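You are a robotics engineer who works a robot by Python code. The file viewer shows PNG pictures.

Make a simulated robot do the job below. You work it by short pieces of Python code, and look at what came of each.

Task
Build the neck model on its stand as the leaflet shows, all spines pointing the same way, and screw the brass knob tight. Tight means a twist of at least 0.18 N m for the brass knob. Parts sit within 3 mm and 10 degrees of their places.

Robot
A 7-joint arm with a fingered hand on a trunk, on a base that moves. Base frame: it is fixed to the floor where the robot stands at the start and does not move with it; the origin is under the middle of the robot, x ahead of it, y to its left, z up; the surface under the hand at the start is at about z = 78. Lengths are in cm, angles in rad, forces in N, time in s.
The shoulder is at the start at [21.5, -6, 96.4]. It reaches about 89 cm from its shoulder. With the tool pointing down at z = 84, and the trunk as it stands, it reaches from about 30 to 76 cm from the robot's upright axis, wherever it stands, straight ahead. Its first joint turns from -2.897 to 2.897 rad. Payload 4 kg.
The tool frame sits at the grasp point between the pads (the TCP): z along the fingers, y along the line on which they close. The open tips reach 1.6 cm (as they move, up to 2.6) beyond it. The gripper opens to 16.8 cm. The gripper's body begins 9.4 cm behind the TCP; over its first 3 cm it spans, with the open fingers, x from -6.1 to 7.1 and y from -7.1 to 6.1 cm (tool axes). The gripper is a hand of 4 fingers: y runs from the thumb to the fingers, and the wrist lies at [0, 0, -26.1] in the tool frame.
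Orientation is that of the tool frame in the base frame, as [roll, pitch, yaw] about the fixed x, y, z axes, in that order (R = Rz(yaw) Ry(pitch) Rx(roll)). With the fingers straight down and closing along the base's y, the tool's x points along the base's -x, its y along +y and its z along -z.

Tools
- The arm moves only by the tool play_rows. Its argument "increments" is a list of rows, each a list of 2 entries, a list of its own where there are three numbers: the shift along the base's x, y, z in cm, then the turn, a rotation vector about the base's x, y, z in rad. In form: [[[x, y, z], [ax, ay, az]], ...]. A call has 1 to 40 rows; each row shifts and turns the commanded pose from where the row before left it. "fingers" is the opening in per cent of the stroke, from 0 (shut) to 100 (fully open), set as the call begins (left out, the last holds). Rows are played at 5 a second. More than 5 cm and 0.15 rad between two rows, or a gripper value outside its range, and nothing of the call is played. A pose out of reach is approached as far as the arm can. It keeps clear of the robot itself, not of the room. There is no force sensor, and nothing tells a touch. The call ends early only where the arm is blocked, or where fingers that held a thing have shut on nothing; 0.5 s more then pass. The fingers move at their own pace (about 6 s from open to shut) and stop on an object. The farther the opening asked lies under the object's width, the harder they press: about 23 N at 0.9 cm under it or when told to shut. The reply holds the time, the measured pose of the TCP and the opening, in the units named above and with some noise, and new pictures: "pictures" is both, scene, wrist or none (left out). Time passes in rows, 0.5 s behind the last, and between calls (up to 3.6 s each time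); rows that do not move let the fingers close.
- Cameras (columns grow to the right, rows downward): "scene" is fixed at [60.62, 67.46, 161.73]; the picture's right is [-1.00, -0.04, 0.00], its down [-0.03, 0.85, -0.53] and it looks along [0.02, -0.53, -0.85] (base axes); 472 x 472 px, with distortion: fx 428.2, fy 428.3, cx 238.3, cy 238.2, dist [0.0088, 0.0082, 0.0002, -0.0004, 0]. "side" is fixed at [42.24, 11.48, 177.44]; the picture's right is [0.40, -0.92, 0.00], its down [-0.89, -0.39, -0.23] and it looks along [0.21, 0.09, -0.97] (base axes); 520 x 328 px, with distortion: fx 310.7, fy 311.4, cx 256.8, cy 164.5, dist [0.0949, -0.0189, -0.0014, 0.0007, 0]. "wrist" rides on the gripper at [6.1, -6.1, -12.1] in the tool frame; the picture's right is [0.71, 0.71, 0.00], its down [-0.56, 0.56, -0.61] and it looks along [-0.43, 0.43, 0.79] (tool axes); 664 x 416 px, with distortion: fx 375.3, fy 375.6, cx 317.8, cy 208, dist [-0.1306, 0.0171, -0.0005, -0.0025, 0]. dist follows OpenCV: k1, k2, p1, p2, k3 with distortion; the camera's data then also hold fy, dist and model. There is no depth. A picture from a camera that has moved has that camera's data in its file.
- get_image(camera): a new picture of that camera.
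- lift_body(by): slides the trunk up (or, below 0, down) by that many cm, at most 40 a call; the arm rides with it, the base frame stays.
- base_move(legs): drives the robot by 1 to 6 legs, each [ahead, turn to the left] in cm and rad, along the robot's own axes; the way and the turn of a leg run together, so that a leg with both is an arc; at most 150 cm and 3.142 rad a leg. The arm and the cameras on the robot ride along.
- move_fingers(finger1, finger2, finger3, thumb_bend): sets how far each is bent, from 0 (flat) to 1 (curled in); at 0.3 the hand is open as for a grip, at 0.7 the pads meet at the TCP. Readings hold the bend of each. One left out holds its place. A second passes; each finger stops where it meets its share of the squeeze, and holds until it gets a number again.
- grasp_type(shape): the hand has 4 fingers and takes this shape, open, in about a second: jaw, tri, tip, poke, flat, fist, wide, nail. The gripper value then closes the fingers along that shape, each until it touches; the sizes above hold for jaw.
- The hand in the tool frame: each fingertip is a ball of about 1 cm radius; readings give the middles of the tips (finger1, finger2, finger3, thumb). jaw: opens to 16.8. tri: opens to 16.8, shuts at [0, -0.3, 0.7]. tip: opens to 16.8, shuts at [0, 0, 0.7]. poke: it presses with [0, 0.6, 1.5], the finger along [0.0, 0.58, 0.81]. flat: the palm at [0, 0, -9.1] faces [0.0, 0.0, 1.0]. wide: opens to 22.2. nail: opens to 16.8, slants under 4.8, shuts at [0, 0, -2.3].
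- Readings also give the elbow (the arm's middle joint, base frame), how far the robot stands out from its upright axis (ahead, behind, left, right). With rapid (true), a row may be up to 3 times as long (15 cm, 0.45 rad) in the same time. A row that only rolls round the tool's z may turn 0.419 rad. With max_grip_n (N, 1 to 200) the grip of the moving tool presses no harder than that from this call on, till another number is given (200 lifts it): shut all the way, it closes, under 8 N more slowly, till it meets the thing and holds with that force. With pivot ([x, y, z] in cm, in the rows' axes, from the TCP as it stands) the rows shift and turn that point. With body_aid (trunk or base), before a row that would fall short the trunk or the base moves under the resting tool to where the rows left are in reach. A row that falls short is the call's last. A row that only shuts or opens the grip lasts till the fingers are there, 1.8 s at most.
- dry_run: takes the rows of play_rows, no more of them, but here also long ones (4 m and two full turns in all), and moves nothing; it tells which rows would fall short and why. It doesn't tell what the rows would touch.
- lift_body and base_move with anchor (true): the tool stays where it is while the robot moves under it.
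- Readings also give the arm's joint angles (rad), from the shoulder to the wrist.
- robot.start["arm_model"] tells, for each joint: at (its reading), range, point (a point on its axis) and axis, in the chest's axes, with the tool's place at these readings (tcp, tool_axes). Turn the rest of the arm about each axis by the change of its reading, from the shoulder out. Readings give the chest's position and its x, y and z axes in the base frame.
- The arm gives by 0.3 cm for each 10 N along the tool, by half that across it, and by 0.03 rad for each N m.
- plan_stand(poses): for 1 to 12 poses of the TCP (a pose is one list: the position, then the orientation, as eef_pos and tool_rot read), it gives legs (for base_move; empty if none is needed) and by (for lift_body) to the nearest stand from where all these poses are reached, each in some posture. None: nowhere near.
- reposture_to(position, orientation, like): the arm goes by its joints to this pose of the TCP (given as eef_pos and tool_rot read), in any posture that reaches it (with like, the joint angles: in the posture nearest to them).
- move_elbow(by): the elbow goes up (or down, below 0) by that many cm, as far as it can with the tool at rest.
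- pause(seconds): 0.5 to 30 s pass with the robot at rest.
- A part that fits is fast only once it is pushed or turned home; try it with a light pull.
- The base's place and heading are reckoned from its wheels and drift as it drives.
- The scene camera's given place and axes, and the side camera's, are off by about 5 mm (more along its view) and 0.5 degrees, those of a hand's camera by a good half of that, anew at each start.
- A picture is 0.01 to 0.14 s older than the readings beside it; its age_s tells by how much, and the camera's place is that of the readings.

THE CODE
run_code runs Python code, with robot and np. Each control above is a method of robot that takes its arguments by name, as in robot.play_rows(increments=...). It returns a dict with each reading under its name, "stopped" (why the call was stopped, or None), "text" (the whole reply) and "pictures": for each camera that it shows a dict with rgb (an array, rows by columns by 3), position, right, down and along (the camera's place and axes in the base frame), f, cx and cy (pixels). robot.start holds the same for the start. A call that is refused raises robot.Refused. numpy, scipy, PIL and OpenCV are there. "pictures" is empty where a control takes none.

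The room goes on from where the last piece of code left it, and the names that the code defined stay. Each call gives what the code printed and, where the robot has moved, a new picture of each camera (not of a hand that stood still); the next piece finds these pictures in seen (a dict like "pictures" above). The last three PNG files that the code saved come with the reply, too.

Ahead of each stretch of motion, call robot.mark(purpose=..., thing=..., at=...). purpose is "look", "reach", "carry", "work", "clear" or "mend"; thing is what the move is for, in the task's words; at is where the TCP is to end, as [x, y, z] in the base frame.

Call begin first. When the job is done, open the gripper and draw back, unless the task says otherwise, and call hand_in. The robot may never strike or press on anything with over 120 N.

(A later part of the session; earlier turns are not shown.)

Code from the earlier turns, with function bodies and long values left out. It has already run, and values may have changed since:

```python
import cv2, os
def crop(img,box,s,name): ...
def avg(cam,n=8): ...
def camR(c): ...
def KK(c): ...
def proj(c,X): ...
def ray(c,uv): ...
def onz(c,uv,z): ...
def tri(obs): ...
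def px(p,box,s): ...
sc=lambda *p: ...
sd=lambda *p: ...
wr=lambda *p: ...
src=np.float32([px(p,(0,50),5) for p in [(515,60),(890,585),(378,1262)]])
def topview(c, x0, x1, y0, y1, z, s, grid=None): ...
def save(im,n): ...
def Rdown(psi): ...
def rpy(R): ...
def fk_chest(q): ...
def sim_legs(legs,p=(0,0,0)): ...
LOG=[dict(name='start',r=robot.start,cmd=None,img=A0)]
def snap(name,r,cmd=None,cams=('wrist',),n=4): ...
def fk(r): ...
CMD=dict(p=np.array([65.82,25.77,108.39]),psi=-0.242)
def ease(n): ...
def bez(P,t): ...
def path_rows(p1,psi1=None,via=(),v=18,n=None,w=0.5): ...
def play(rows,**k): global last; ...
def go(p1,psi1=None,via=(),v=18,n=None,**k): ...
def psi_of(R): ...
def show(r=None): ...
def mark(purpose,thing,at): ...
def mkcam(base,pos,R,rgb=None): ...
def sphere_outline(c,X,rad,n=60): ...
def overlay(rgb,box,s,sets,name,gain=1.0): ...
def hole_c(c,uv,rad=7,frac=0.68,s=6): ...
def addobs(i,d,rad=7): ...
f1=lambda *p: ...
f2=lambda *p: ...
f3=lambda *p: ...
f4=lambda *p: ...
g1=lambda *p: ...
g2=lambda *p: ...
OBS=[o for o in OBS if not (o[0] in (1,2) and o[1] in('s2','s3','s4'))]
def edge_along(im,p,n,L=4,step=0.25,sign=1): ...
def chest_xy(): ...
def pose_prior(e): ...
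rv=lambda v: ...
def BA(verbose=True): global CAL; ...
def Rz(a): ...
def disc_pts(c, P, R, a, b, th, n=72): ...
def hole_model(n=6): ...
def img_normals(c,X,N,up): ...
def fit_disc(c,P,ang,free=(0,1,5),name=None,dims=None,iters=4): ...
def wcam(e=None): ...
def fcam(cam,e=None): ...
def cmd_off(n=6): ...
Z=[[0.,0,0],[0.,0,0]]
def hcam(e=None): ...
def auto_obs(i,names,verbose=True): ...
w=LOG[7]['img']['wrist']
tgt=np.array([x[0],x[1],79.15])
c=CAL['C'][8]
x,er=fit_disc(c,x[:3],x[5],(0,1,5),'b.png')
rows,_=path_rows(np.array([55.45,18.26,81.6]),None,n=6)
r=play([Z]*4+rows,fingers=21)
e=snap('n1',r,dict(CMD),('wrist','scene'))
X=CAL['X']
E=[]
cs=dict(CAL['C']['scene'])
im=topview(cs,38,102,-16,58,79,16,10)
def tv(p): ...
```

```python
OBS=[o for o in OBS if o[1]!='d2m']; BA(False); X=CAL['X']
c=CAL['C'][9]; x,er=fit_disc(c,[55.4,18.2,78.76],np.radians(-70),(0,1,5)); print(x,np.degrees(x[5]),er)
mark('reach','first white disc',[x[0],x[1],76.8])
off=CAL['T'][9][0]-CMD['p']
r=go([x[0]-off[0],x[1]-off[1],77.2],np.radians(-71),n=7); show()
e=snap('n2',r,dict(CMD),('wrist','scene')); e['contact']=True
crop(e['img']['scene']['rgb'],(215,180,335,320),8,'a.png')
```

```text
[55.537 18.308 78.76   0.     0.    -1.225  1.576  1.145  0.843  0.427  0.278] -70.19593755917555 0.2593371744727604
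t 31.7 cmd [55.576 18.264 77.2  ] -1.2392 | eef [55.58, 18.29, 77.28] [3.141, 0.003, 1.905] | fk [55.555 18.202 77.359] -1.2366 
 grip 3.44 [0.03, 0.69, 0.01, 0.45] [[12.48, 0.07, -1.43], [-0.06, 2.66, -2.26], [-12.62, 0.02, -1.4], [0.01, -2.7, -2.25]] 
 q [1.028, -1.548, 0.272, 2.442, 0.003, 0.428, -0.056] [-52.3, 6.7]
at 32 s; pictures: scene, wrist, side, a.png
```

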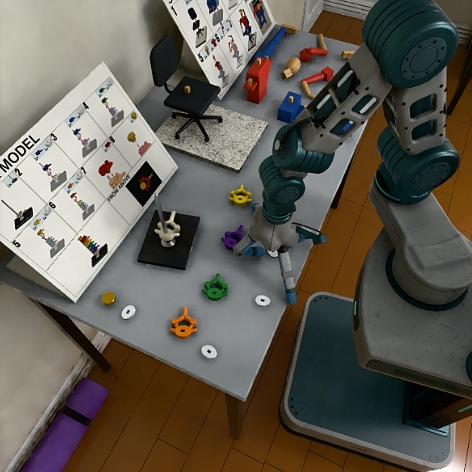

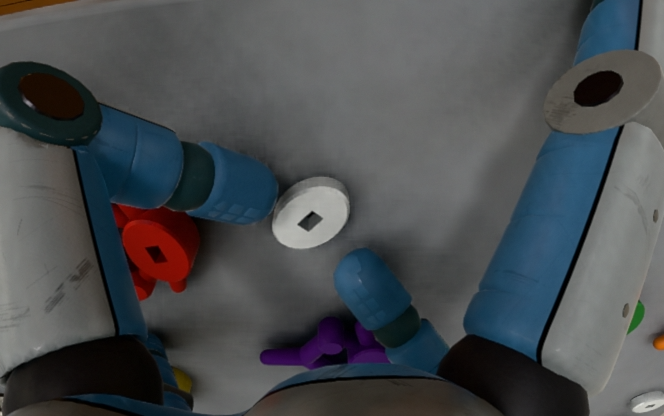

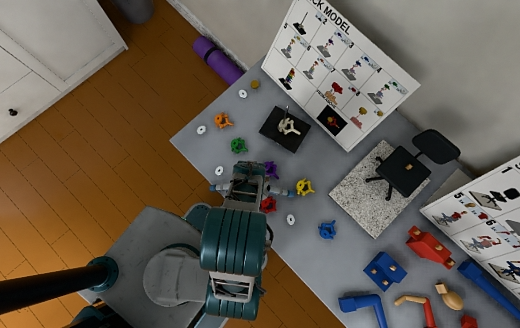

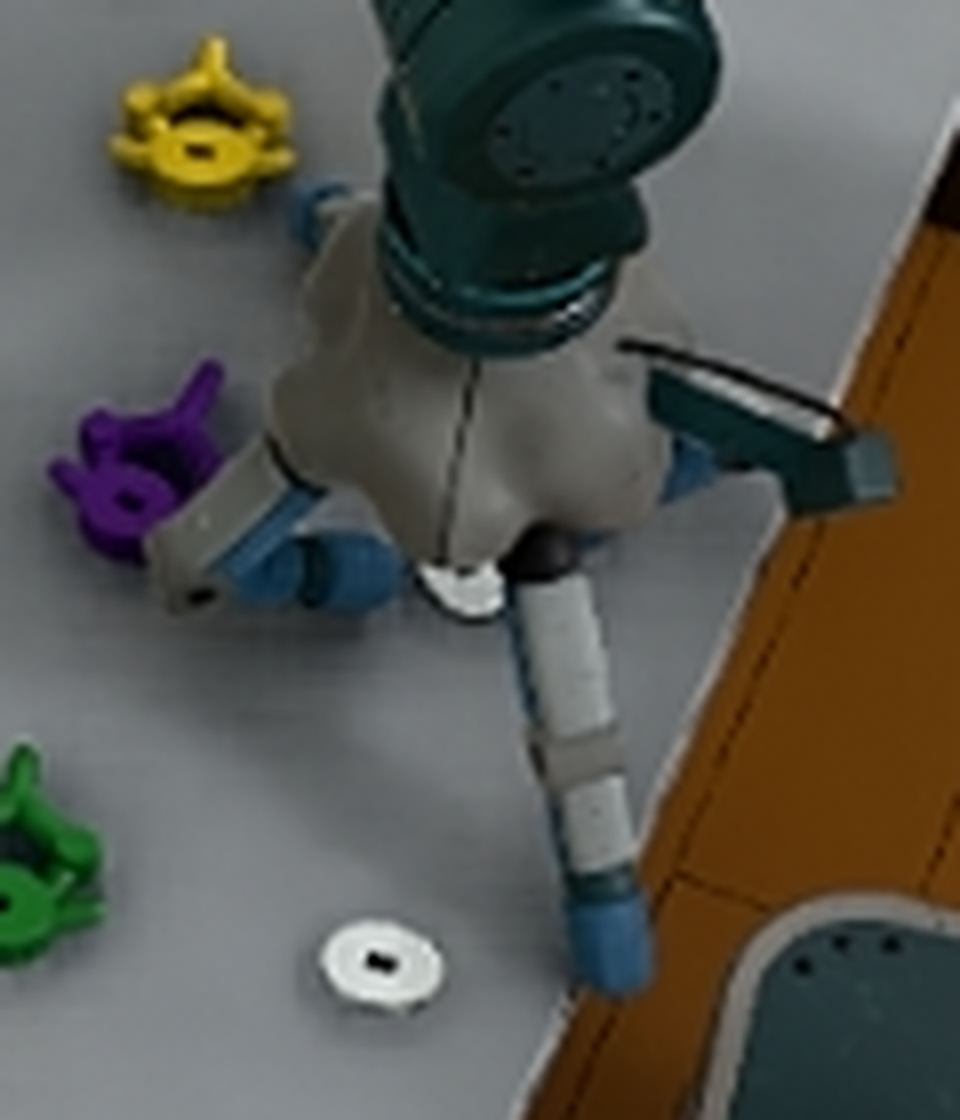

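```python
xh,er=fit_disc(hcam(),[0,0,78.72-77.3],0.0,(0,1,5),iters=5); print(xh,er)
xh2,er=fit_disc(hcam(),xh[:3],xh[5],(0,1,2,5)); print(xh2,er)
d=Rz(CMD['psi'])@np.r_[xh[:2],0]
r=go(CMD['p']+[0,0,-0.55],n=3); show()
e=snap('n3',r,dict(CMD),('wrist',)); e['contact']=True
xh,er=fit_disc(hcam(),[0,0,78.72-76.8],0.0,(0,1,5),iters=5); print(xh,er)
xh2,er=fit_disc(hcam(),xh[:3],xh[5],(0,1,2,5)); print(xh2,er)
def diffimg(i,j,box,s,name):
    a=LOG[i]['img']['wrist']['f32'];b=LOG[j]['img']['wrist']['f32']
    save(cv2.resize(np.clip(np.dstack([a[...,2],b[...,2],b[...,2]])*1.5,0,255).astype(np.uint8)[box[1]:box[3],box[0]:box[2]],None,fx=s,fy=s,interpolation=cv2.INTER_CUBIC),name)
diffimg(-2,-1,(0,0,664,416),2,'a.png')
```

```text
[-0.101 -0.027  1.42   0.     0.    -0.017  1.576  1.145  0.843  0.427  0.278] 0.3781928275180703
[-0.046  0.029  1.32   0.     0.    -0.005  1.576  1.145  0.843  0.427  0.278] 0.31382559182244474
t 32.8 cmd [55.576 18.264 76.65 ] -1.2392 | eef [55.51, 18.33, 76.88] [3.14, 0.014, 1.908] | fk [55.542 18.233 77.008] -1.2355 
 grip 3.44 [0.0, 0.69, 0.0, 0.45] [[12.66, -0.06, -1.55], [-0.06, 2.66, -2.26], [-12.67, 0.08, -1.7], [0.01, -2.7, -2.25]] 
 q [1.033, -1.567, 0.276, 2.438, 0.012, 0.428, -0.047] [-52.0, 7.0]
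[-0.063 -0.137  1.92   0.     0.    -0.003  1.576  1.145  0.843  0.427  0.278] 0.6579914221571026
[ 0.117  0.039  1.623  0.     0.    -0.013  1.576  1.145  0.843  0.427  0.278] 0.3306302340190011
at 33 s; pictures: scene, wrist, side, a.png
```

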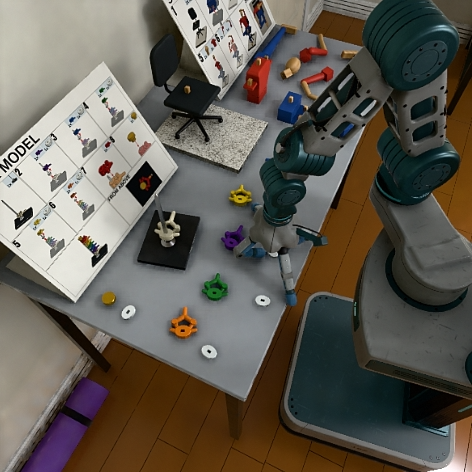

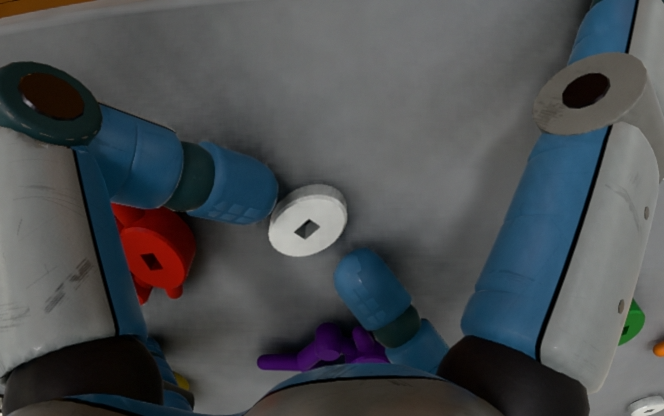

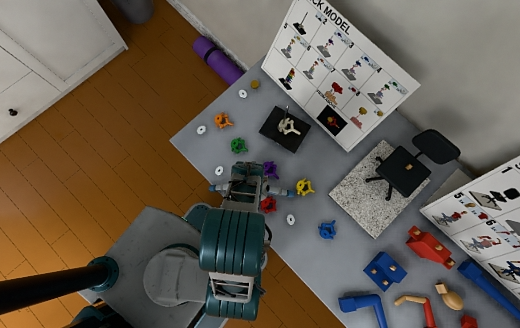

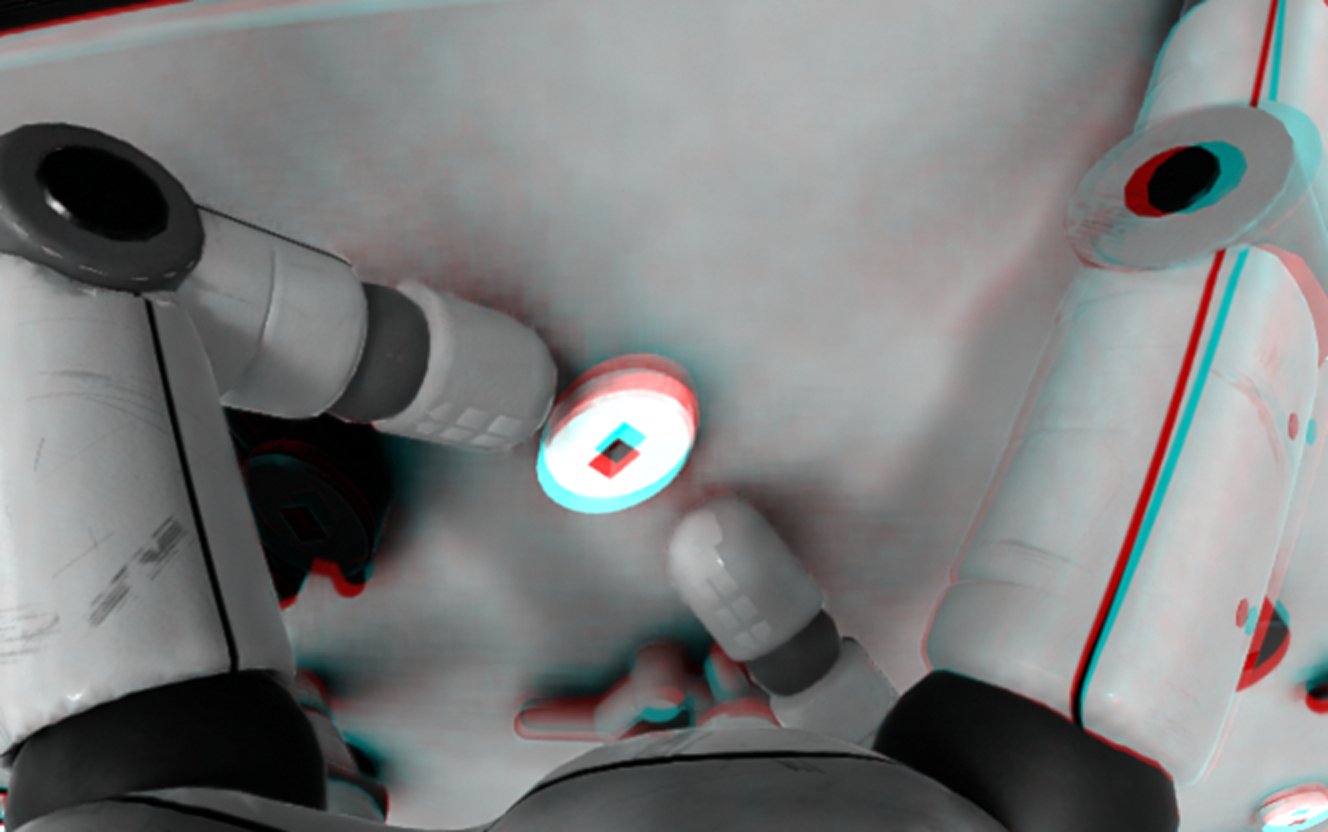

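```python
r=go(CMD['p']+[0,0,-0.4],n=2); show()
e=snap('n4',r,dict(CMD),('wrist',)); e['contact']=True
xh,er=fit_disc(hcam(),[0.15,0.04,1.9],0.0,(0,1,2,5),iters=5); print(xh,er)
diffimg(-2,-1,(0,0,664,416),2,'a.png')
```

```text
t 33.7 cmd [55.576 18.264 76.25 ] -1.2392 | eef [55.53, 18.24, 76.84] [3.138, 0.021, 1.91] | fk [55.63  18.237 76.879] -1.2307 
 grip 3.44 [0.0, 0.69, 0.0, 0.45] [[12.67, 0.02, -1.44], [-0.06, 2.66, -2.26], [-12.67, 0.08, -1.7], [0.01, -2.7, -2.25]] 
 q [1.03, -1.576, 0.279, 2.443, 0.023, 0.414, -0.044] [-52.0, 7.0]
[ 0.123  0.095  1.795  0.     0.    -0.029  1.576  1.145  0.843  0.427  0.278] 0.37924435274213464
at 34 s; pictures: scene, wrist, side, a.png
```

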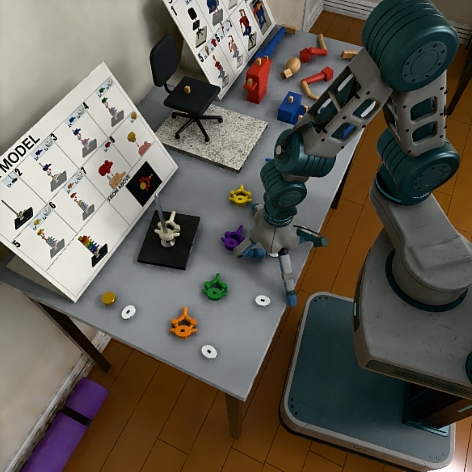

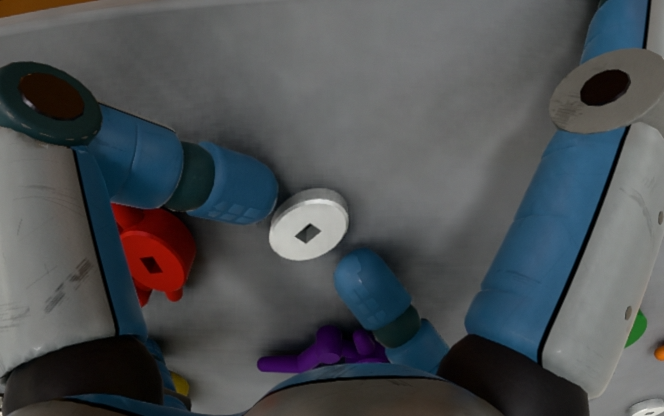

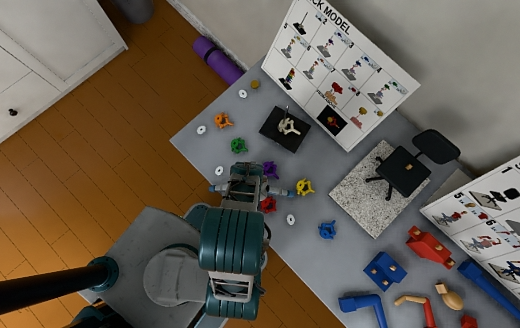

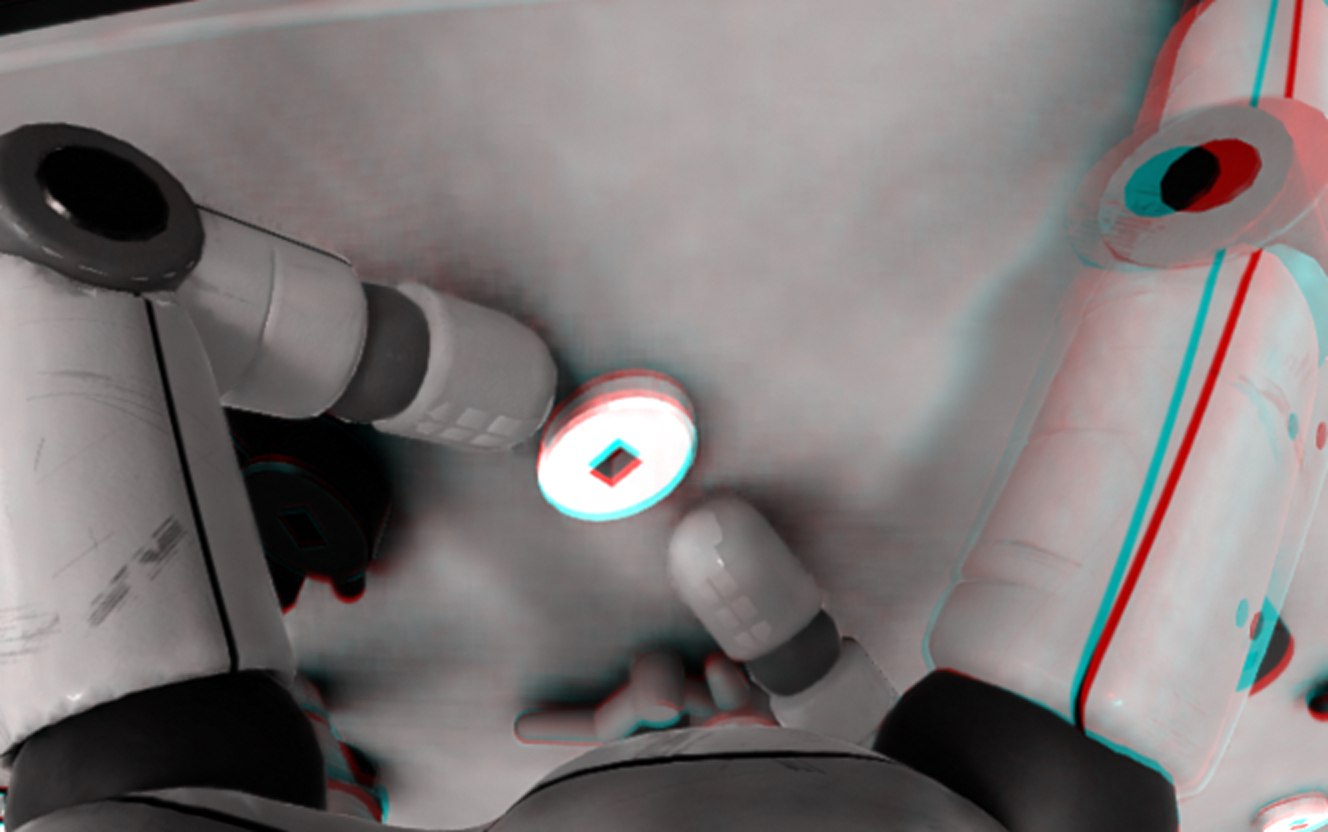

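```python
ct=mkcam(w,CAL['tc'],CAL['Rc'])
def onx(uv,x=0): d=ray(ct,uv); return ct['position']+d*(x-ct['position'][0])/d[0]
print('nail DIP',onx((398,325)),onx((185,177)),'jaw DIP',onx(f3(843,607)),onx(f3(490,315)))
r=play([[[0,0,-0.1],[0.,0,0]]]+[Z]*5,fingers=0,max_grip_n=5); show()
e=snap('n5',r,dict(CMD),('wrist','scene')); e['contact']=True
xh,er=fit_disc(hcam(),xh[:3],0.0,(0,1,2,5),'b.png',iters=5); print(xh,er)
diffimg(-2,-1,(100,100,500,400),3,'a.png')
```

```text
nail DIP [ 0.     4.838 -3.408] [ 0.    -4.577 -3.377] jaw DIP [ 0.     4.361 -1.183] [ 0.    -4.    -0.675]
t 35.2 cmd [55.576 18.264 76.15 ] -1.2392 | eef [55.44, 18.53, 76.72] [3.138, 0.016, 1.913] | fk [55.596 18.403 76.74 ] -1.2298 
 grip 2.06 [0.0, 0.73, 0.0, 0.51] [[12.55, 0.04, -1.5], [-0.04, 1.98, -2.44], [-13.0, 0.01, -1.8], [-0.02, -1.96, -2.3]] 
 q [1.03, -1.574, 0.284, 2.443, 0.016, 0.408, -0.044] [-52.0, 7.0]
[ 0.239  0.174  1.932  0.     0.    -0.019  1.576  1.145  0.843  0.427  0.278] 0.3725490332947068
at 35 s; pictures: scene, wrist, side, b.png, a.png
```

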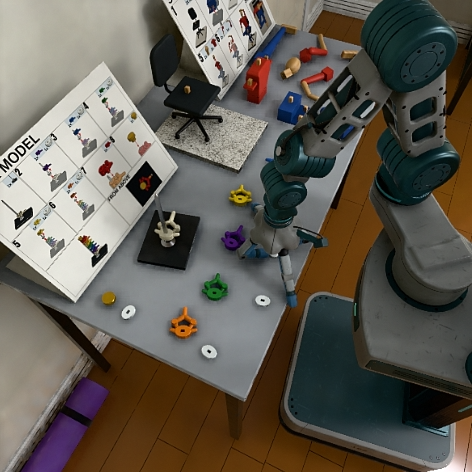

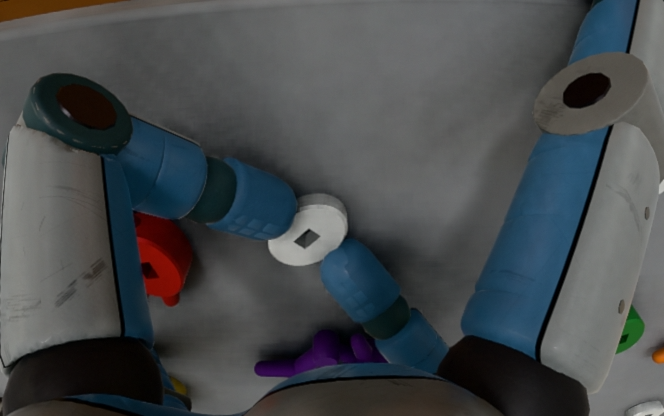

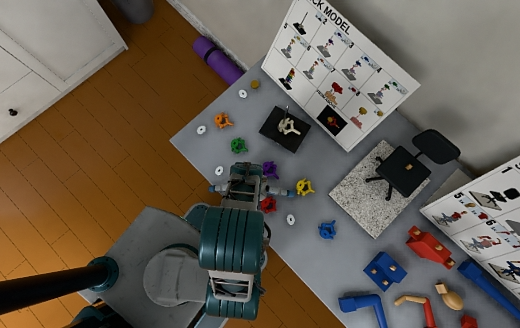

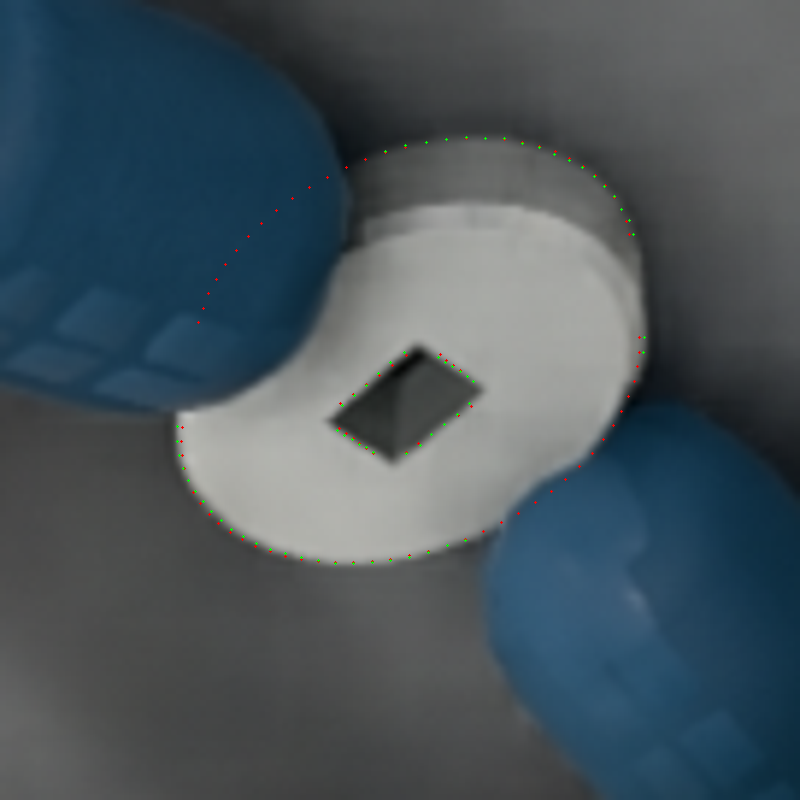

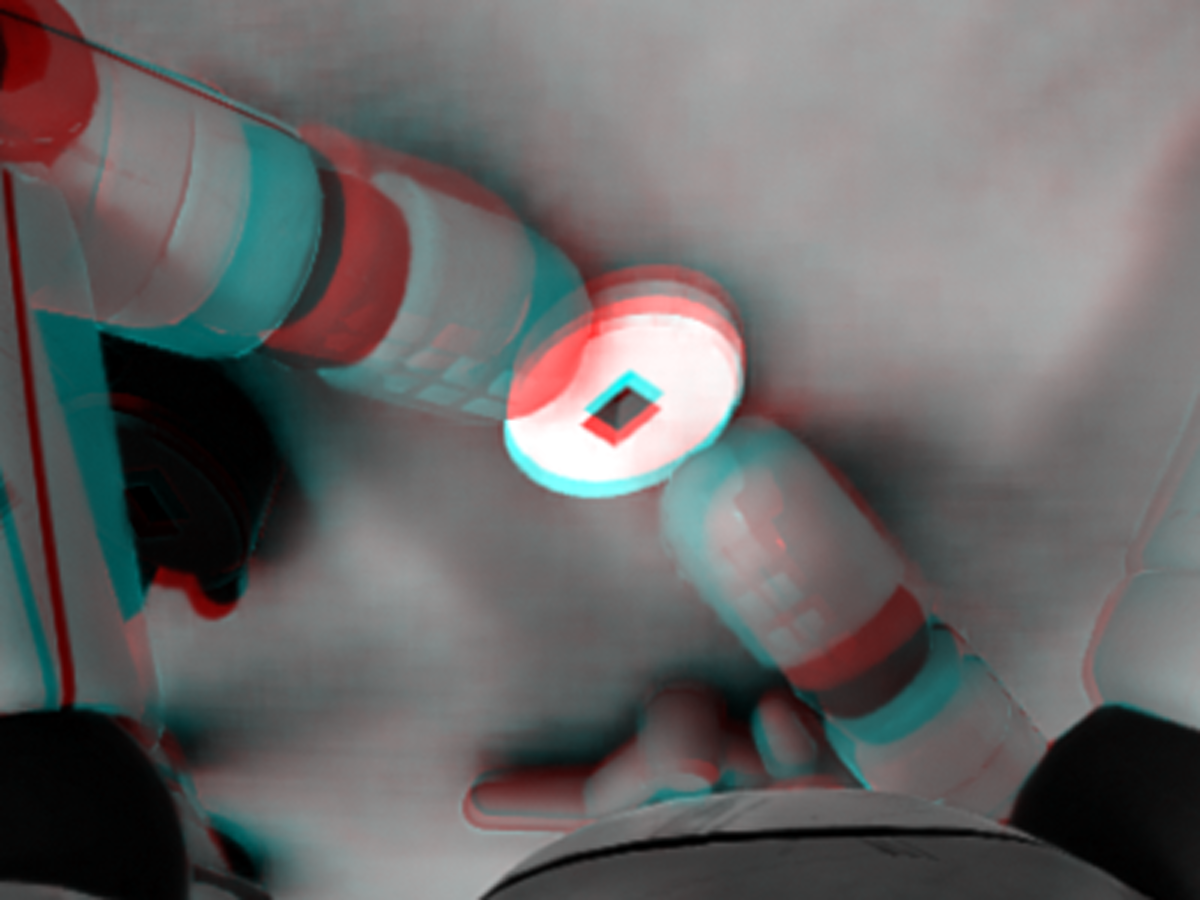

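```python
mark('carry','first white disc',[79.06,17.37,90])
r=play([[[0,0,0.6],[0.,0,0]]]+[[[0,0,0.8],[0.,0,0]]]*2); show()
e=snap('n6',r,dict(CMD),('wrist','scene'))
xh,er=fit_disc(hcam(),xh[:3],0.0,(0,1,2,5),'b.png',iters=5); print(xh,er)
diffimg(-2,-1,(100,100,500,400),3,'a.png')
```

```text
t 36.3 cmd [55.576 18.264 78.35 ] -1.2392 | eef [55.66, 18.34, 78.32] [3.141, -0.005, 1.901] | fk [55.548 18.284 78.237] -1.2395 
 grip 2.06 [0.14, 0.73, 0.11, 0.51] [[11.29, -0.05, -0.35], [-0.04, 1.98, -2.44], [-11.67, 0.05, -0.66], [-0.02, -1.96, -2.3]] 
 q [1.038, -1.552, 0.223, 2.435, -0.005, 0.485, -0.056] [-52.0, 7.0]
[ 0.227  0.163  1.936  0.     0.    -0.026  1.576  1.145  0.843  0.427  0.278] 0.3965031371617659
at 36 s; pictures: scene, wrist, side, b.png, a.png
```

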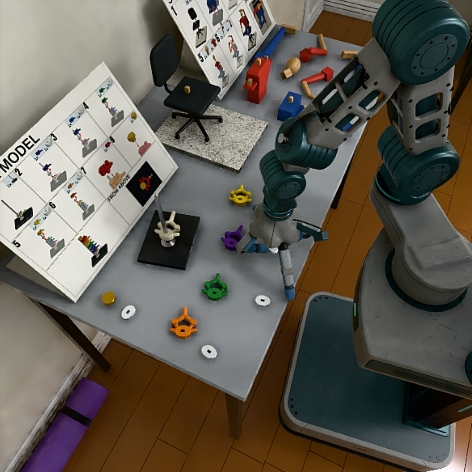

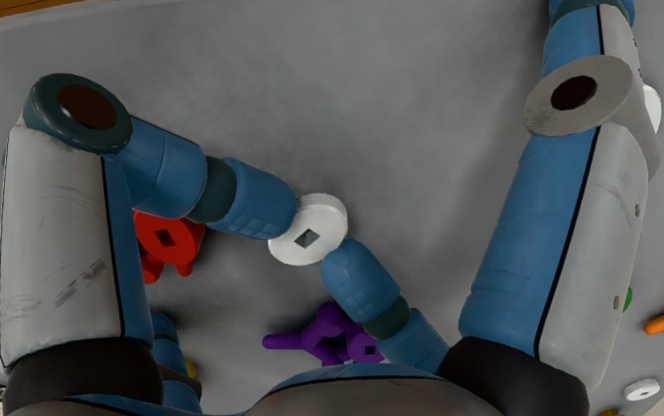

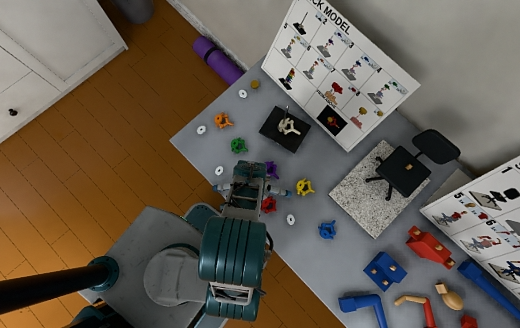

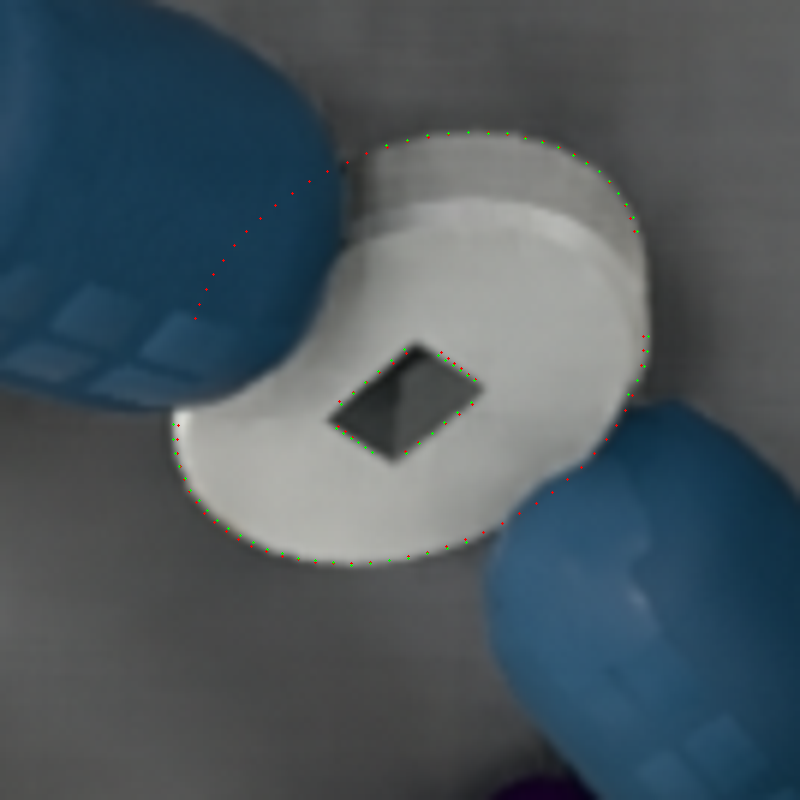

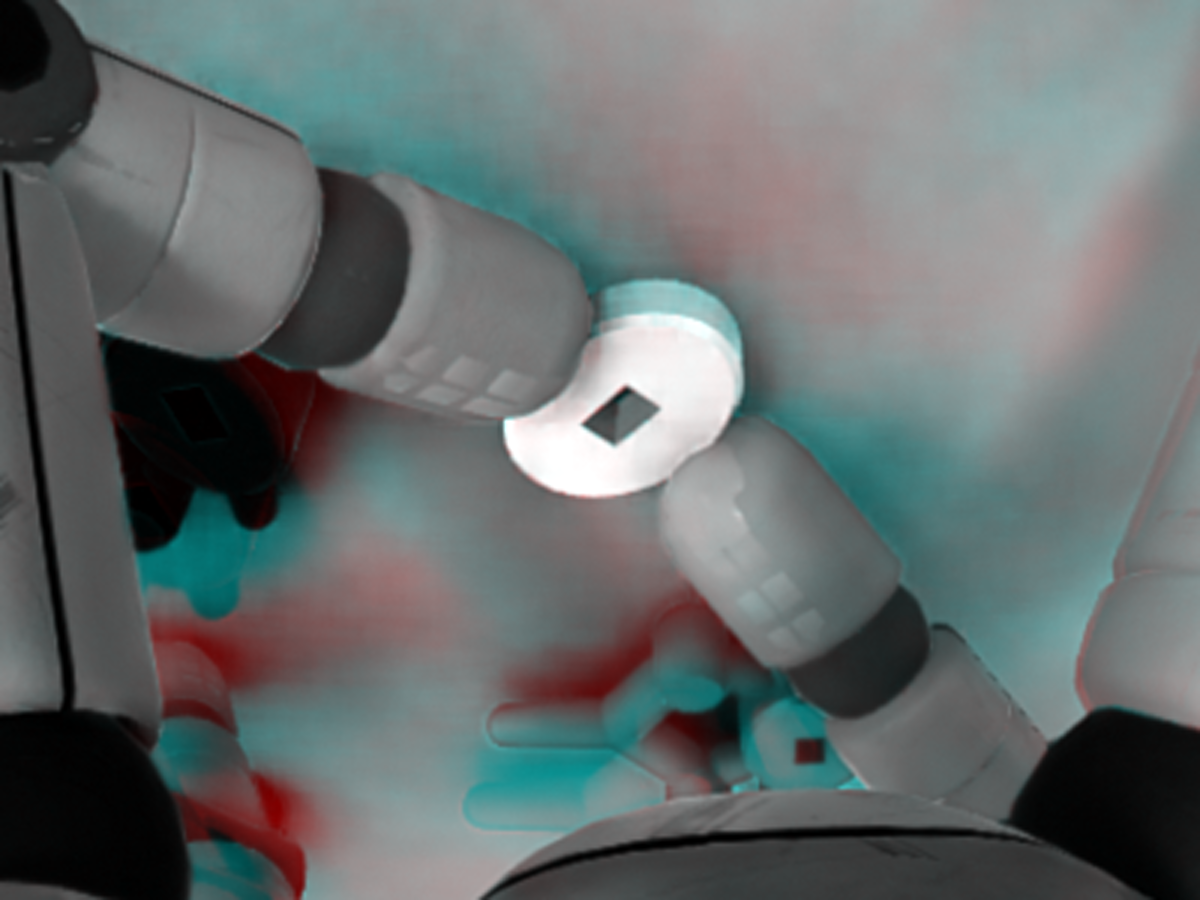

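```python
cs,cd=CAL['C']['scene'],CAL['C']['side']
TR,_=tri([(cs,src[0]),(cd,px((1025,508),(250,0),6))]); BR,_=tri([(cs,src[1]),(cd,px((587,915),(250,0),6))]); BL,_=tri([(cs,src[2]),(cd,px((66,403),(250,0),6))])
nL=np.cross(BL-BR,TR-BR); nL/=np.linalg.norm(nL); nL*=np.sign(nL[2]); dleaf=lambda p:(np.array(p)-BR)@nL
print(TR,BR,BL,nL,dleaf([91.4,15.8,89.6]))
r=go([75,18.6,102],np.radians(-52),via=[[55.6,18.3,92],[62,18.5,102.5]],v=14); show()
e=snap('c1',r,dict(CMD),('wrist','scene'))
xh,er=fit_disc(hcam(),xh[:3],0.0,(0,1,2,5),None,iters=5); print(xh,er)
c=wcam(); print({k:proj(c,v).round(1) for k,v in X.items()})
overlay(c['rgb'],(0,0,664,416),2.2,[proj(c,np.array(list(X.values())))],'a.png',1.2)
```

```text
[ 93.712 -11.538 104.339] [79.967 -5.605 78.524] [96.774 32.733 78.519] [-0.792  0.347  0.502] 3.934506353785078
t 39.4 cmd [ 75.   18.6 102. ] -0.9076 | eef [74.93, 18.54, 102.18] [-3.135, 0.0, 2.233] | fk [ 74.886  18.478 102.12 ] -0.9073 
 grip 2.01 [0.2, 0.73, 0.14, 0.51] [[10.65, 0.02, 0.14], [-0.04, 1.98, -2.44], [-11.22, -0.01, -0.26], [-0.02, -1.96, -2.3]] 
 q [0.696, -1.063, 0.279, 1.417, 0.016, 1.449, -0.553] [-52.5, 6.5]
[0.065 0.012 2.181 0.    0.    0.085 1.576 1.145 0.843 0.427 0.278] 0.48990164114194773
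{'blue': array([ -78.4, -191.1]), 'd1': array([  65.2, -224.3]), 'd2': array([ 371. , -200.1]), 'd2n': array([ 274.4, -218.1]), 'd3': array([ 449.7, -200.8]), 'd4': array([577.4, -56.1]), 'd5': array([477.6, 132.1]), 'green': array([442. , -53.4]), 'orange': array([534. ,  12.3]), 'purple': array([280.7, -75.7]), 'red': array([ 192.6, -231. ]), 'rodbase': array([307.9, 108.6]), 's1': array([231.8, 143.4]), 's2': array([219.6,  35. ]), 's2b': array([222.2,  32.4]), 's3': array([375.7,  38.8]), 's3b': array([374.3,  36. ]), 's4': array([365. , 146.6]), 'tip': array([301.8, 203.4]), 'yellow': array([124.7, -65.2])}
at 39 s; pictures: scene, wrist, side, a.png
```

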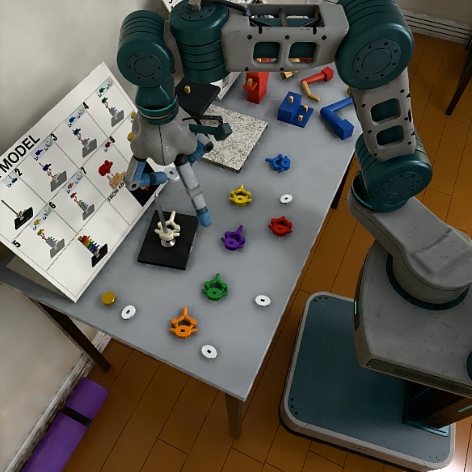

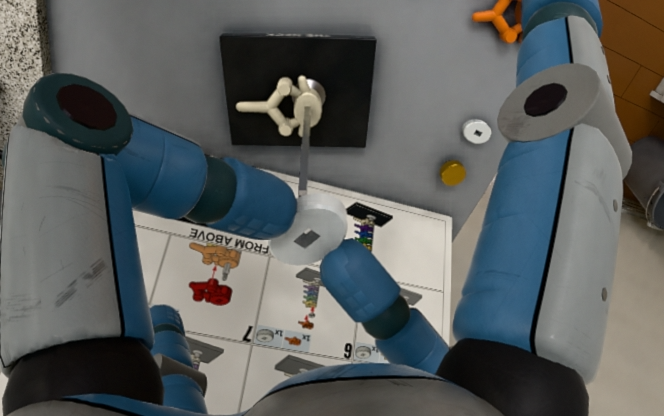

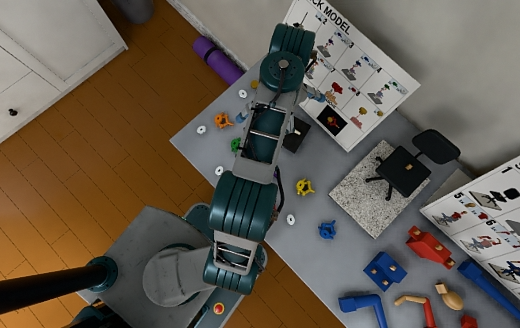

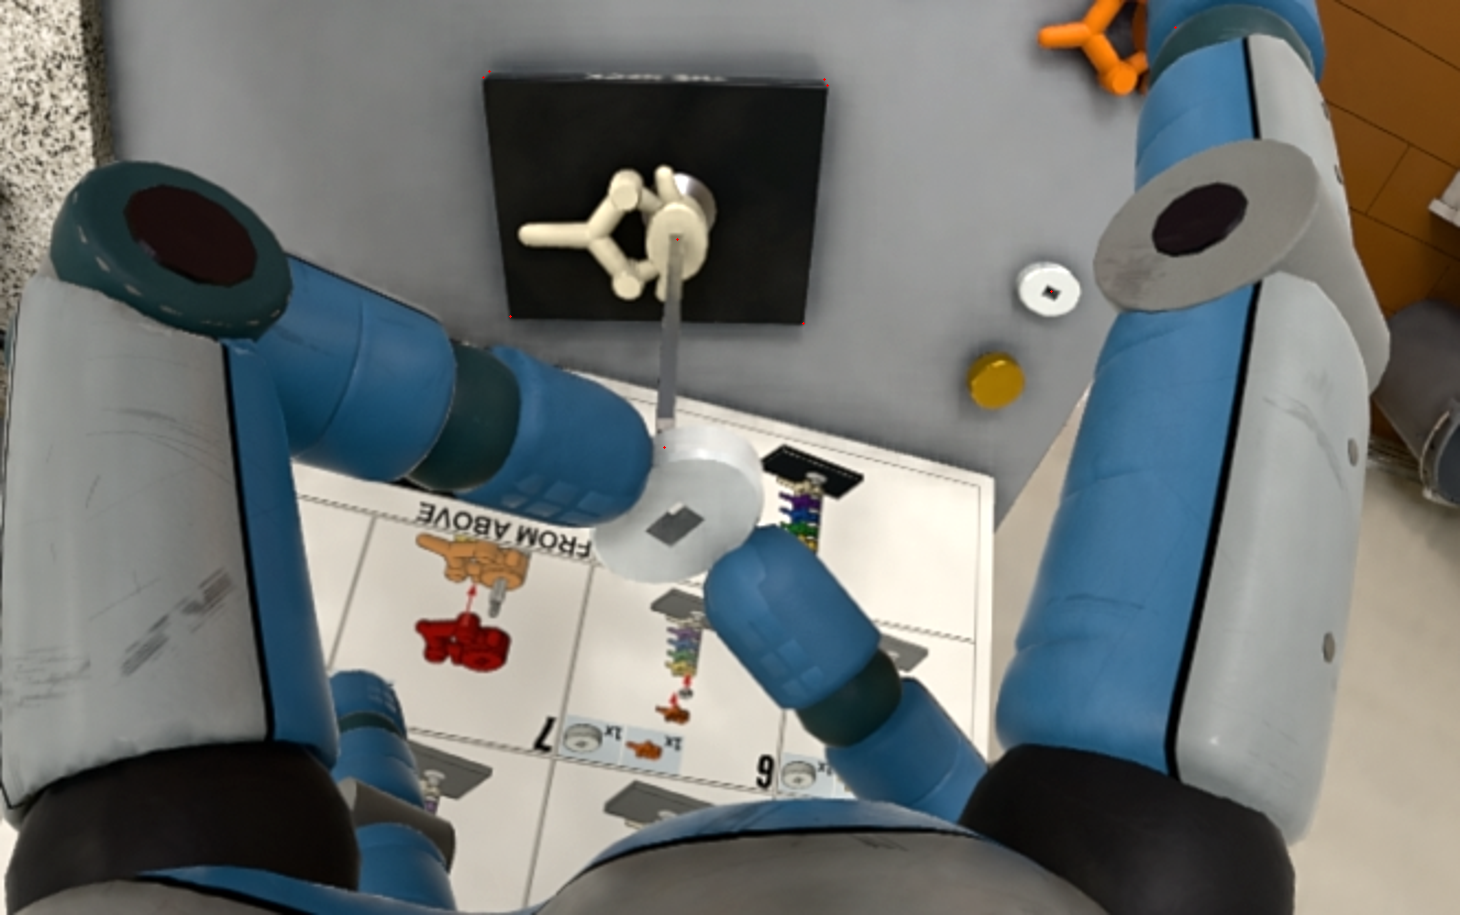

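```python
i_c1=len(LOG)-1
r=go([79.1,17.42,98.5],np.radians(-7.1),via=[[78.8,17.5,102]],n=10); show()
e=snap('c2',r,dict(CMD),('wrist','scene')); i_c2=len(LOG)-1
c=wcam(); print({k:proj(c,v).round(1) for k,v in X.items()})
overlay(c['rgb'],(0,0,664,416),2.2,[proj(c,np.array(list(X.values())))],'a.png',1.2)
overlay(c['rgb'],(255,140,365,275),9,[proj(c,np.array(list(X.values())))],'b.png',1.1)
overlay(LOG[i_c1]['img']['wrist']['rgb'],(210,25,390,215),6,[],'c.png',1.2)
```

```text
t 41.7 cmd [79.1  17.42 98.5 ] -0.1239 | eef [79.03, 17.46, 98.45] [-3.141, -0.002, 3.019] | fk [78.998 17.523 98.428] -0.1225 
 grip 2.01 [0.2, 0.73, 0.14, 0.51] [[10.65, 0.02, 0.14], [-0.04, 1.98, -2.44], [-11.22, -0.01, -0.26], [-0.02, -1.96, -2.3]] 
 q [0.728, -1.059, 0.468, 1.276, 0.0, 1.401, -1.358] [-52.5, 6.5]
{'blue': array([ -2084.3, -25221.1]), 'd1': array([  491.3, -1081.1]), 'd2': array([575. , -97.6]), 'd2n': array([ 539. , -197.3]), 'd3': array([610.4, -36.5]), 'd4': array([578.6, 133.5]), 'd5': array([404. , 206.7]), 'green': array([514.,  51.]), 'orange': array([518. , 153.8]), 'purple': array([434.9, -96.6]), 'red': array([ 515.1, -317.7]), 'rodbase': array([312.2,  74.9]), 's1': array([192.8,  38.1]), 's2': array([287.1, -71.3]), 's2b': array([288.1, -71. ]), 's3': array([407.1,  69.1]), 's3b': array([404.7,  65.3]), 's4': array([313.4, 148.1]), 'tip': array([308.6, 177.8]), 'yellow': array([ 300.8, -259.5])}
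at 42 s; pictures: scene, wrist, side, a.png, b.png, c.png
```

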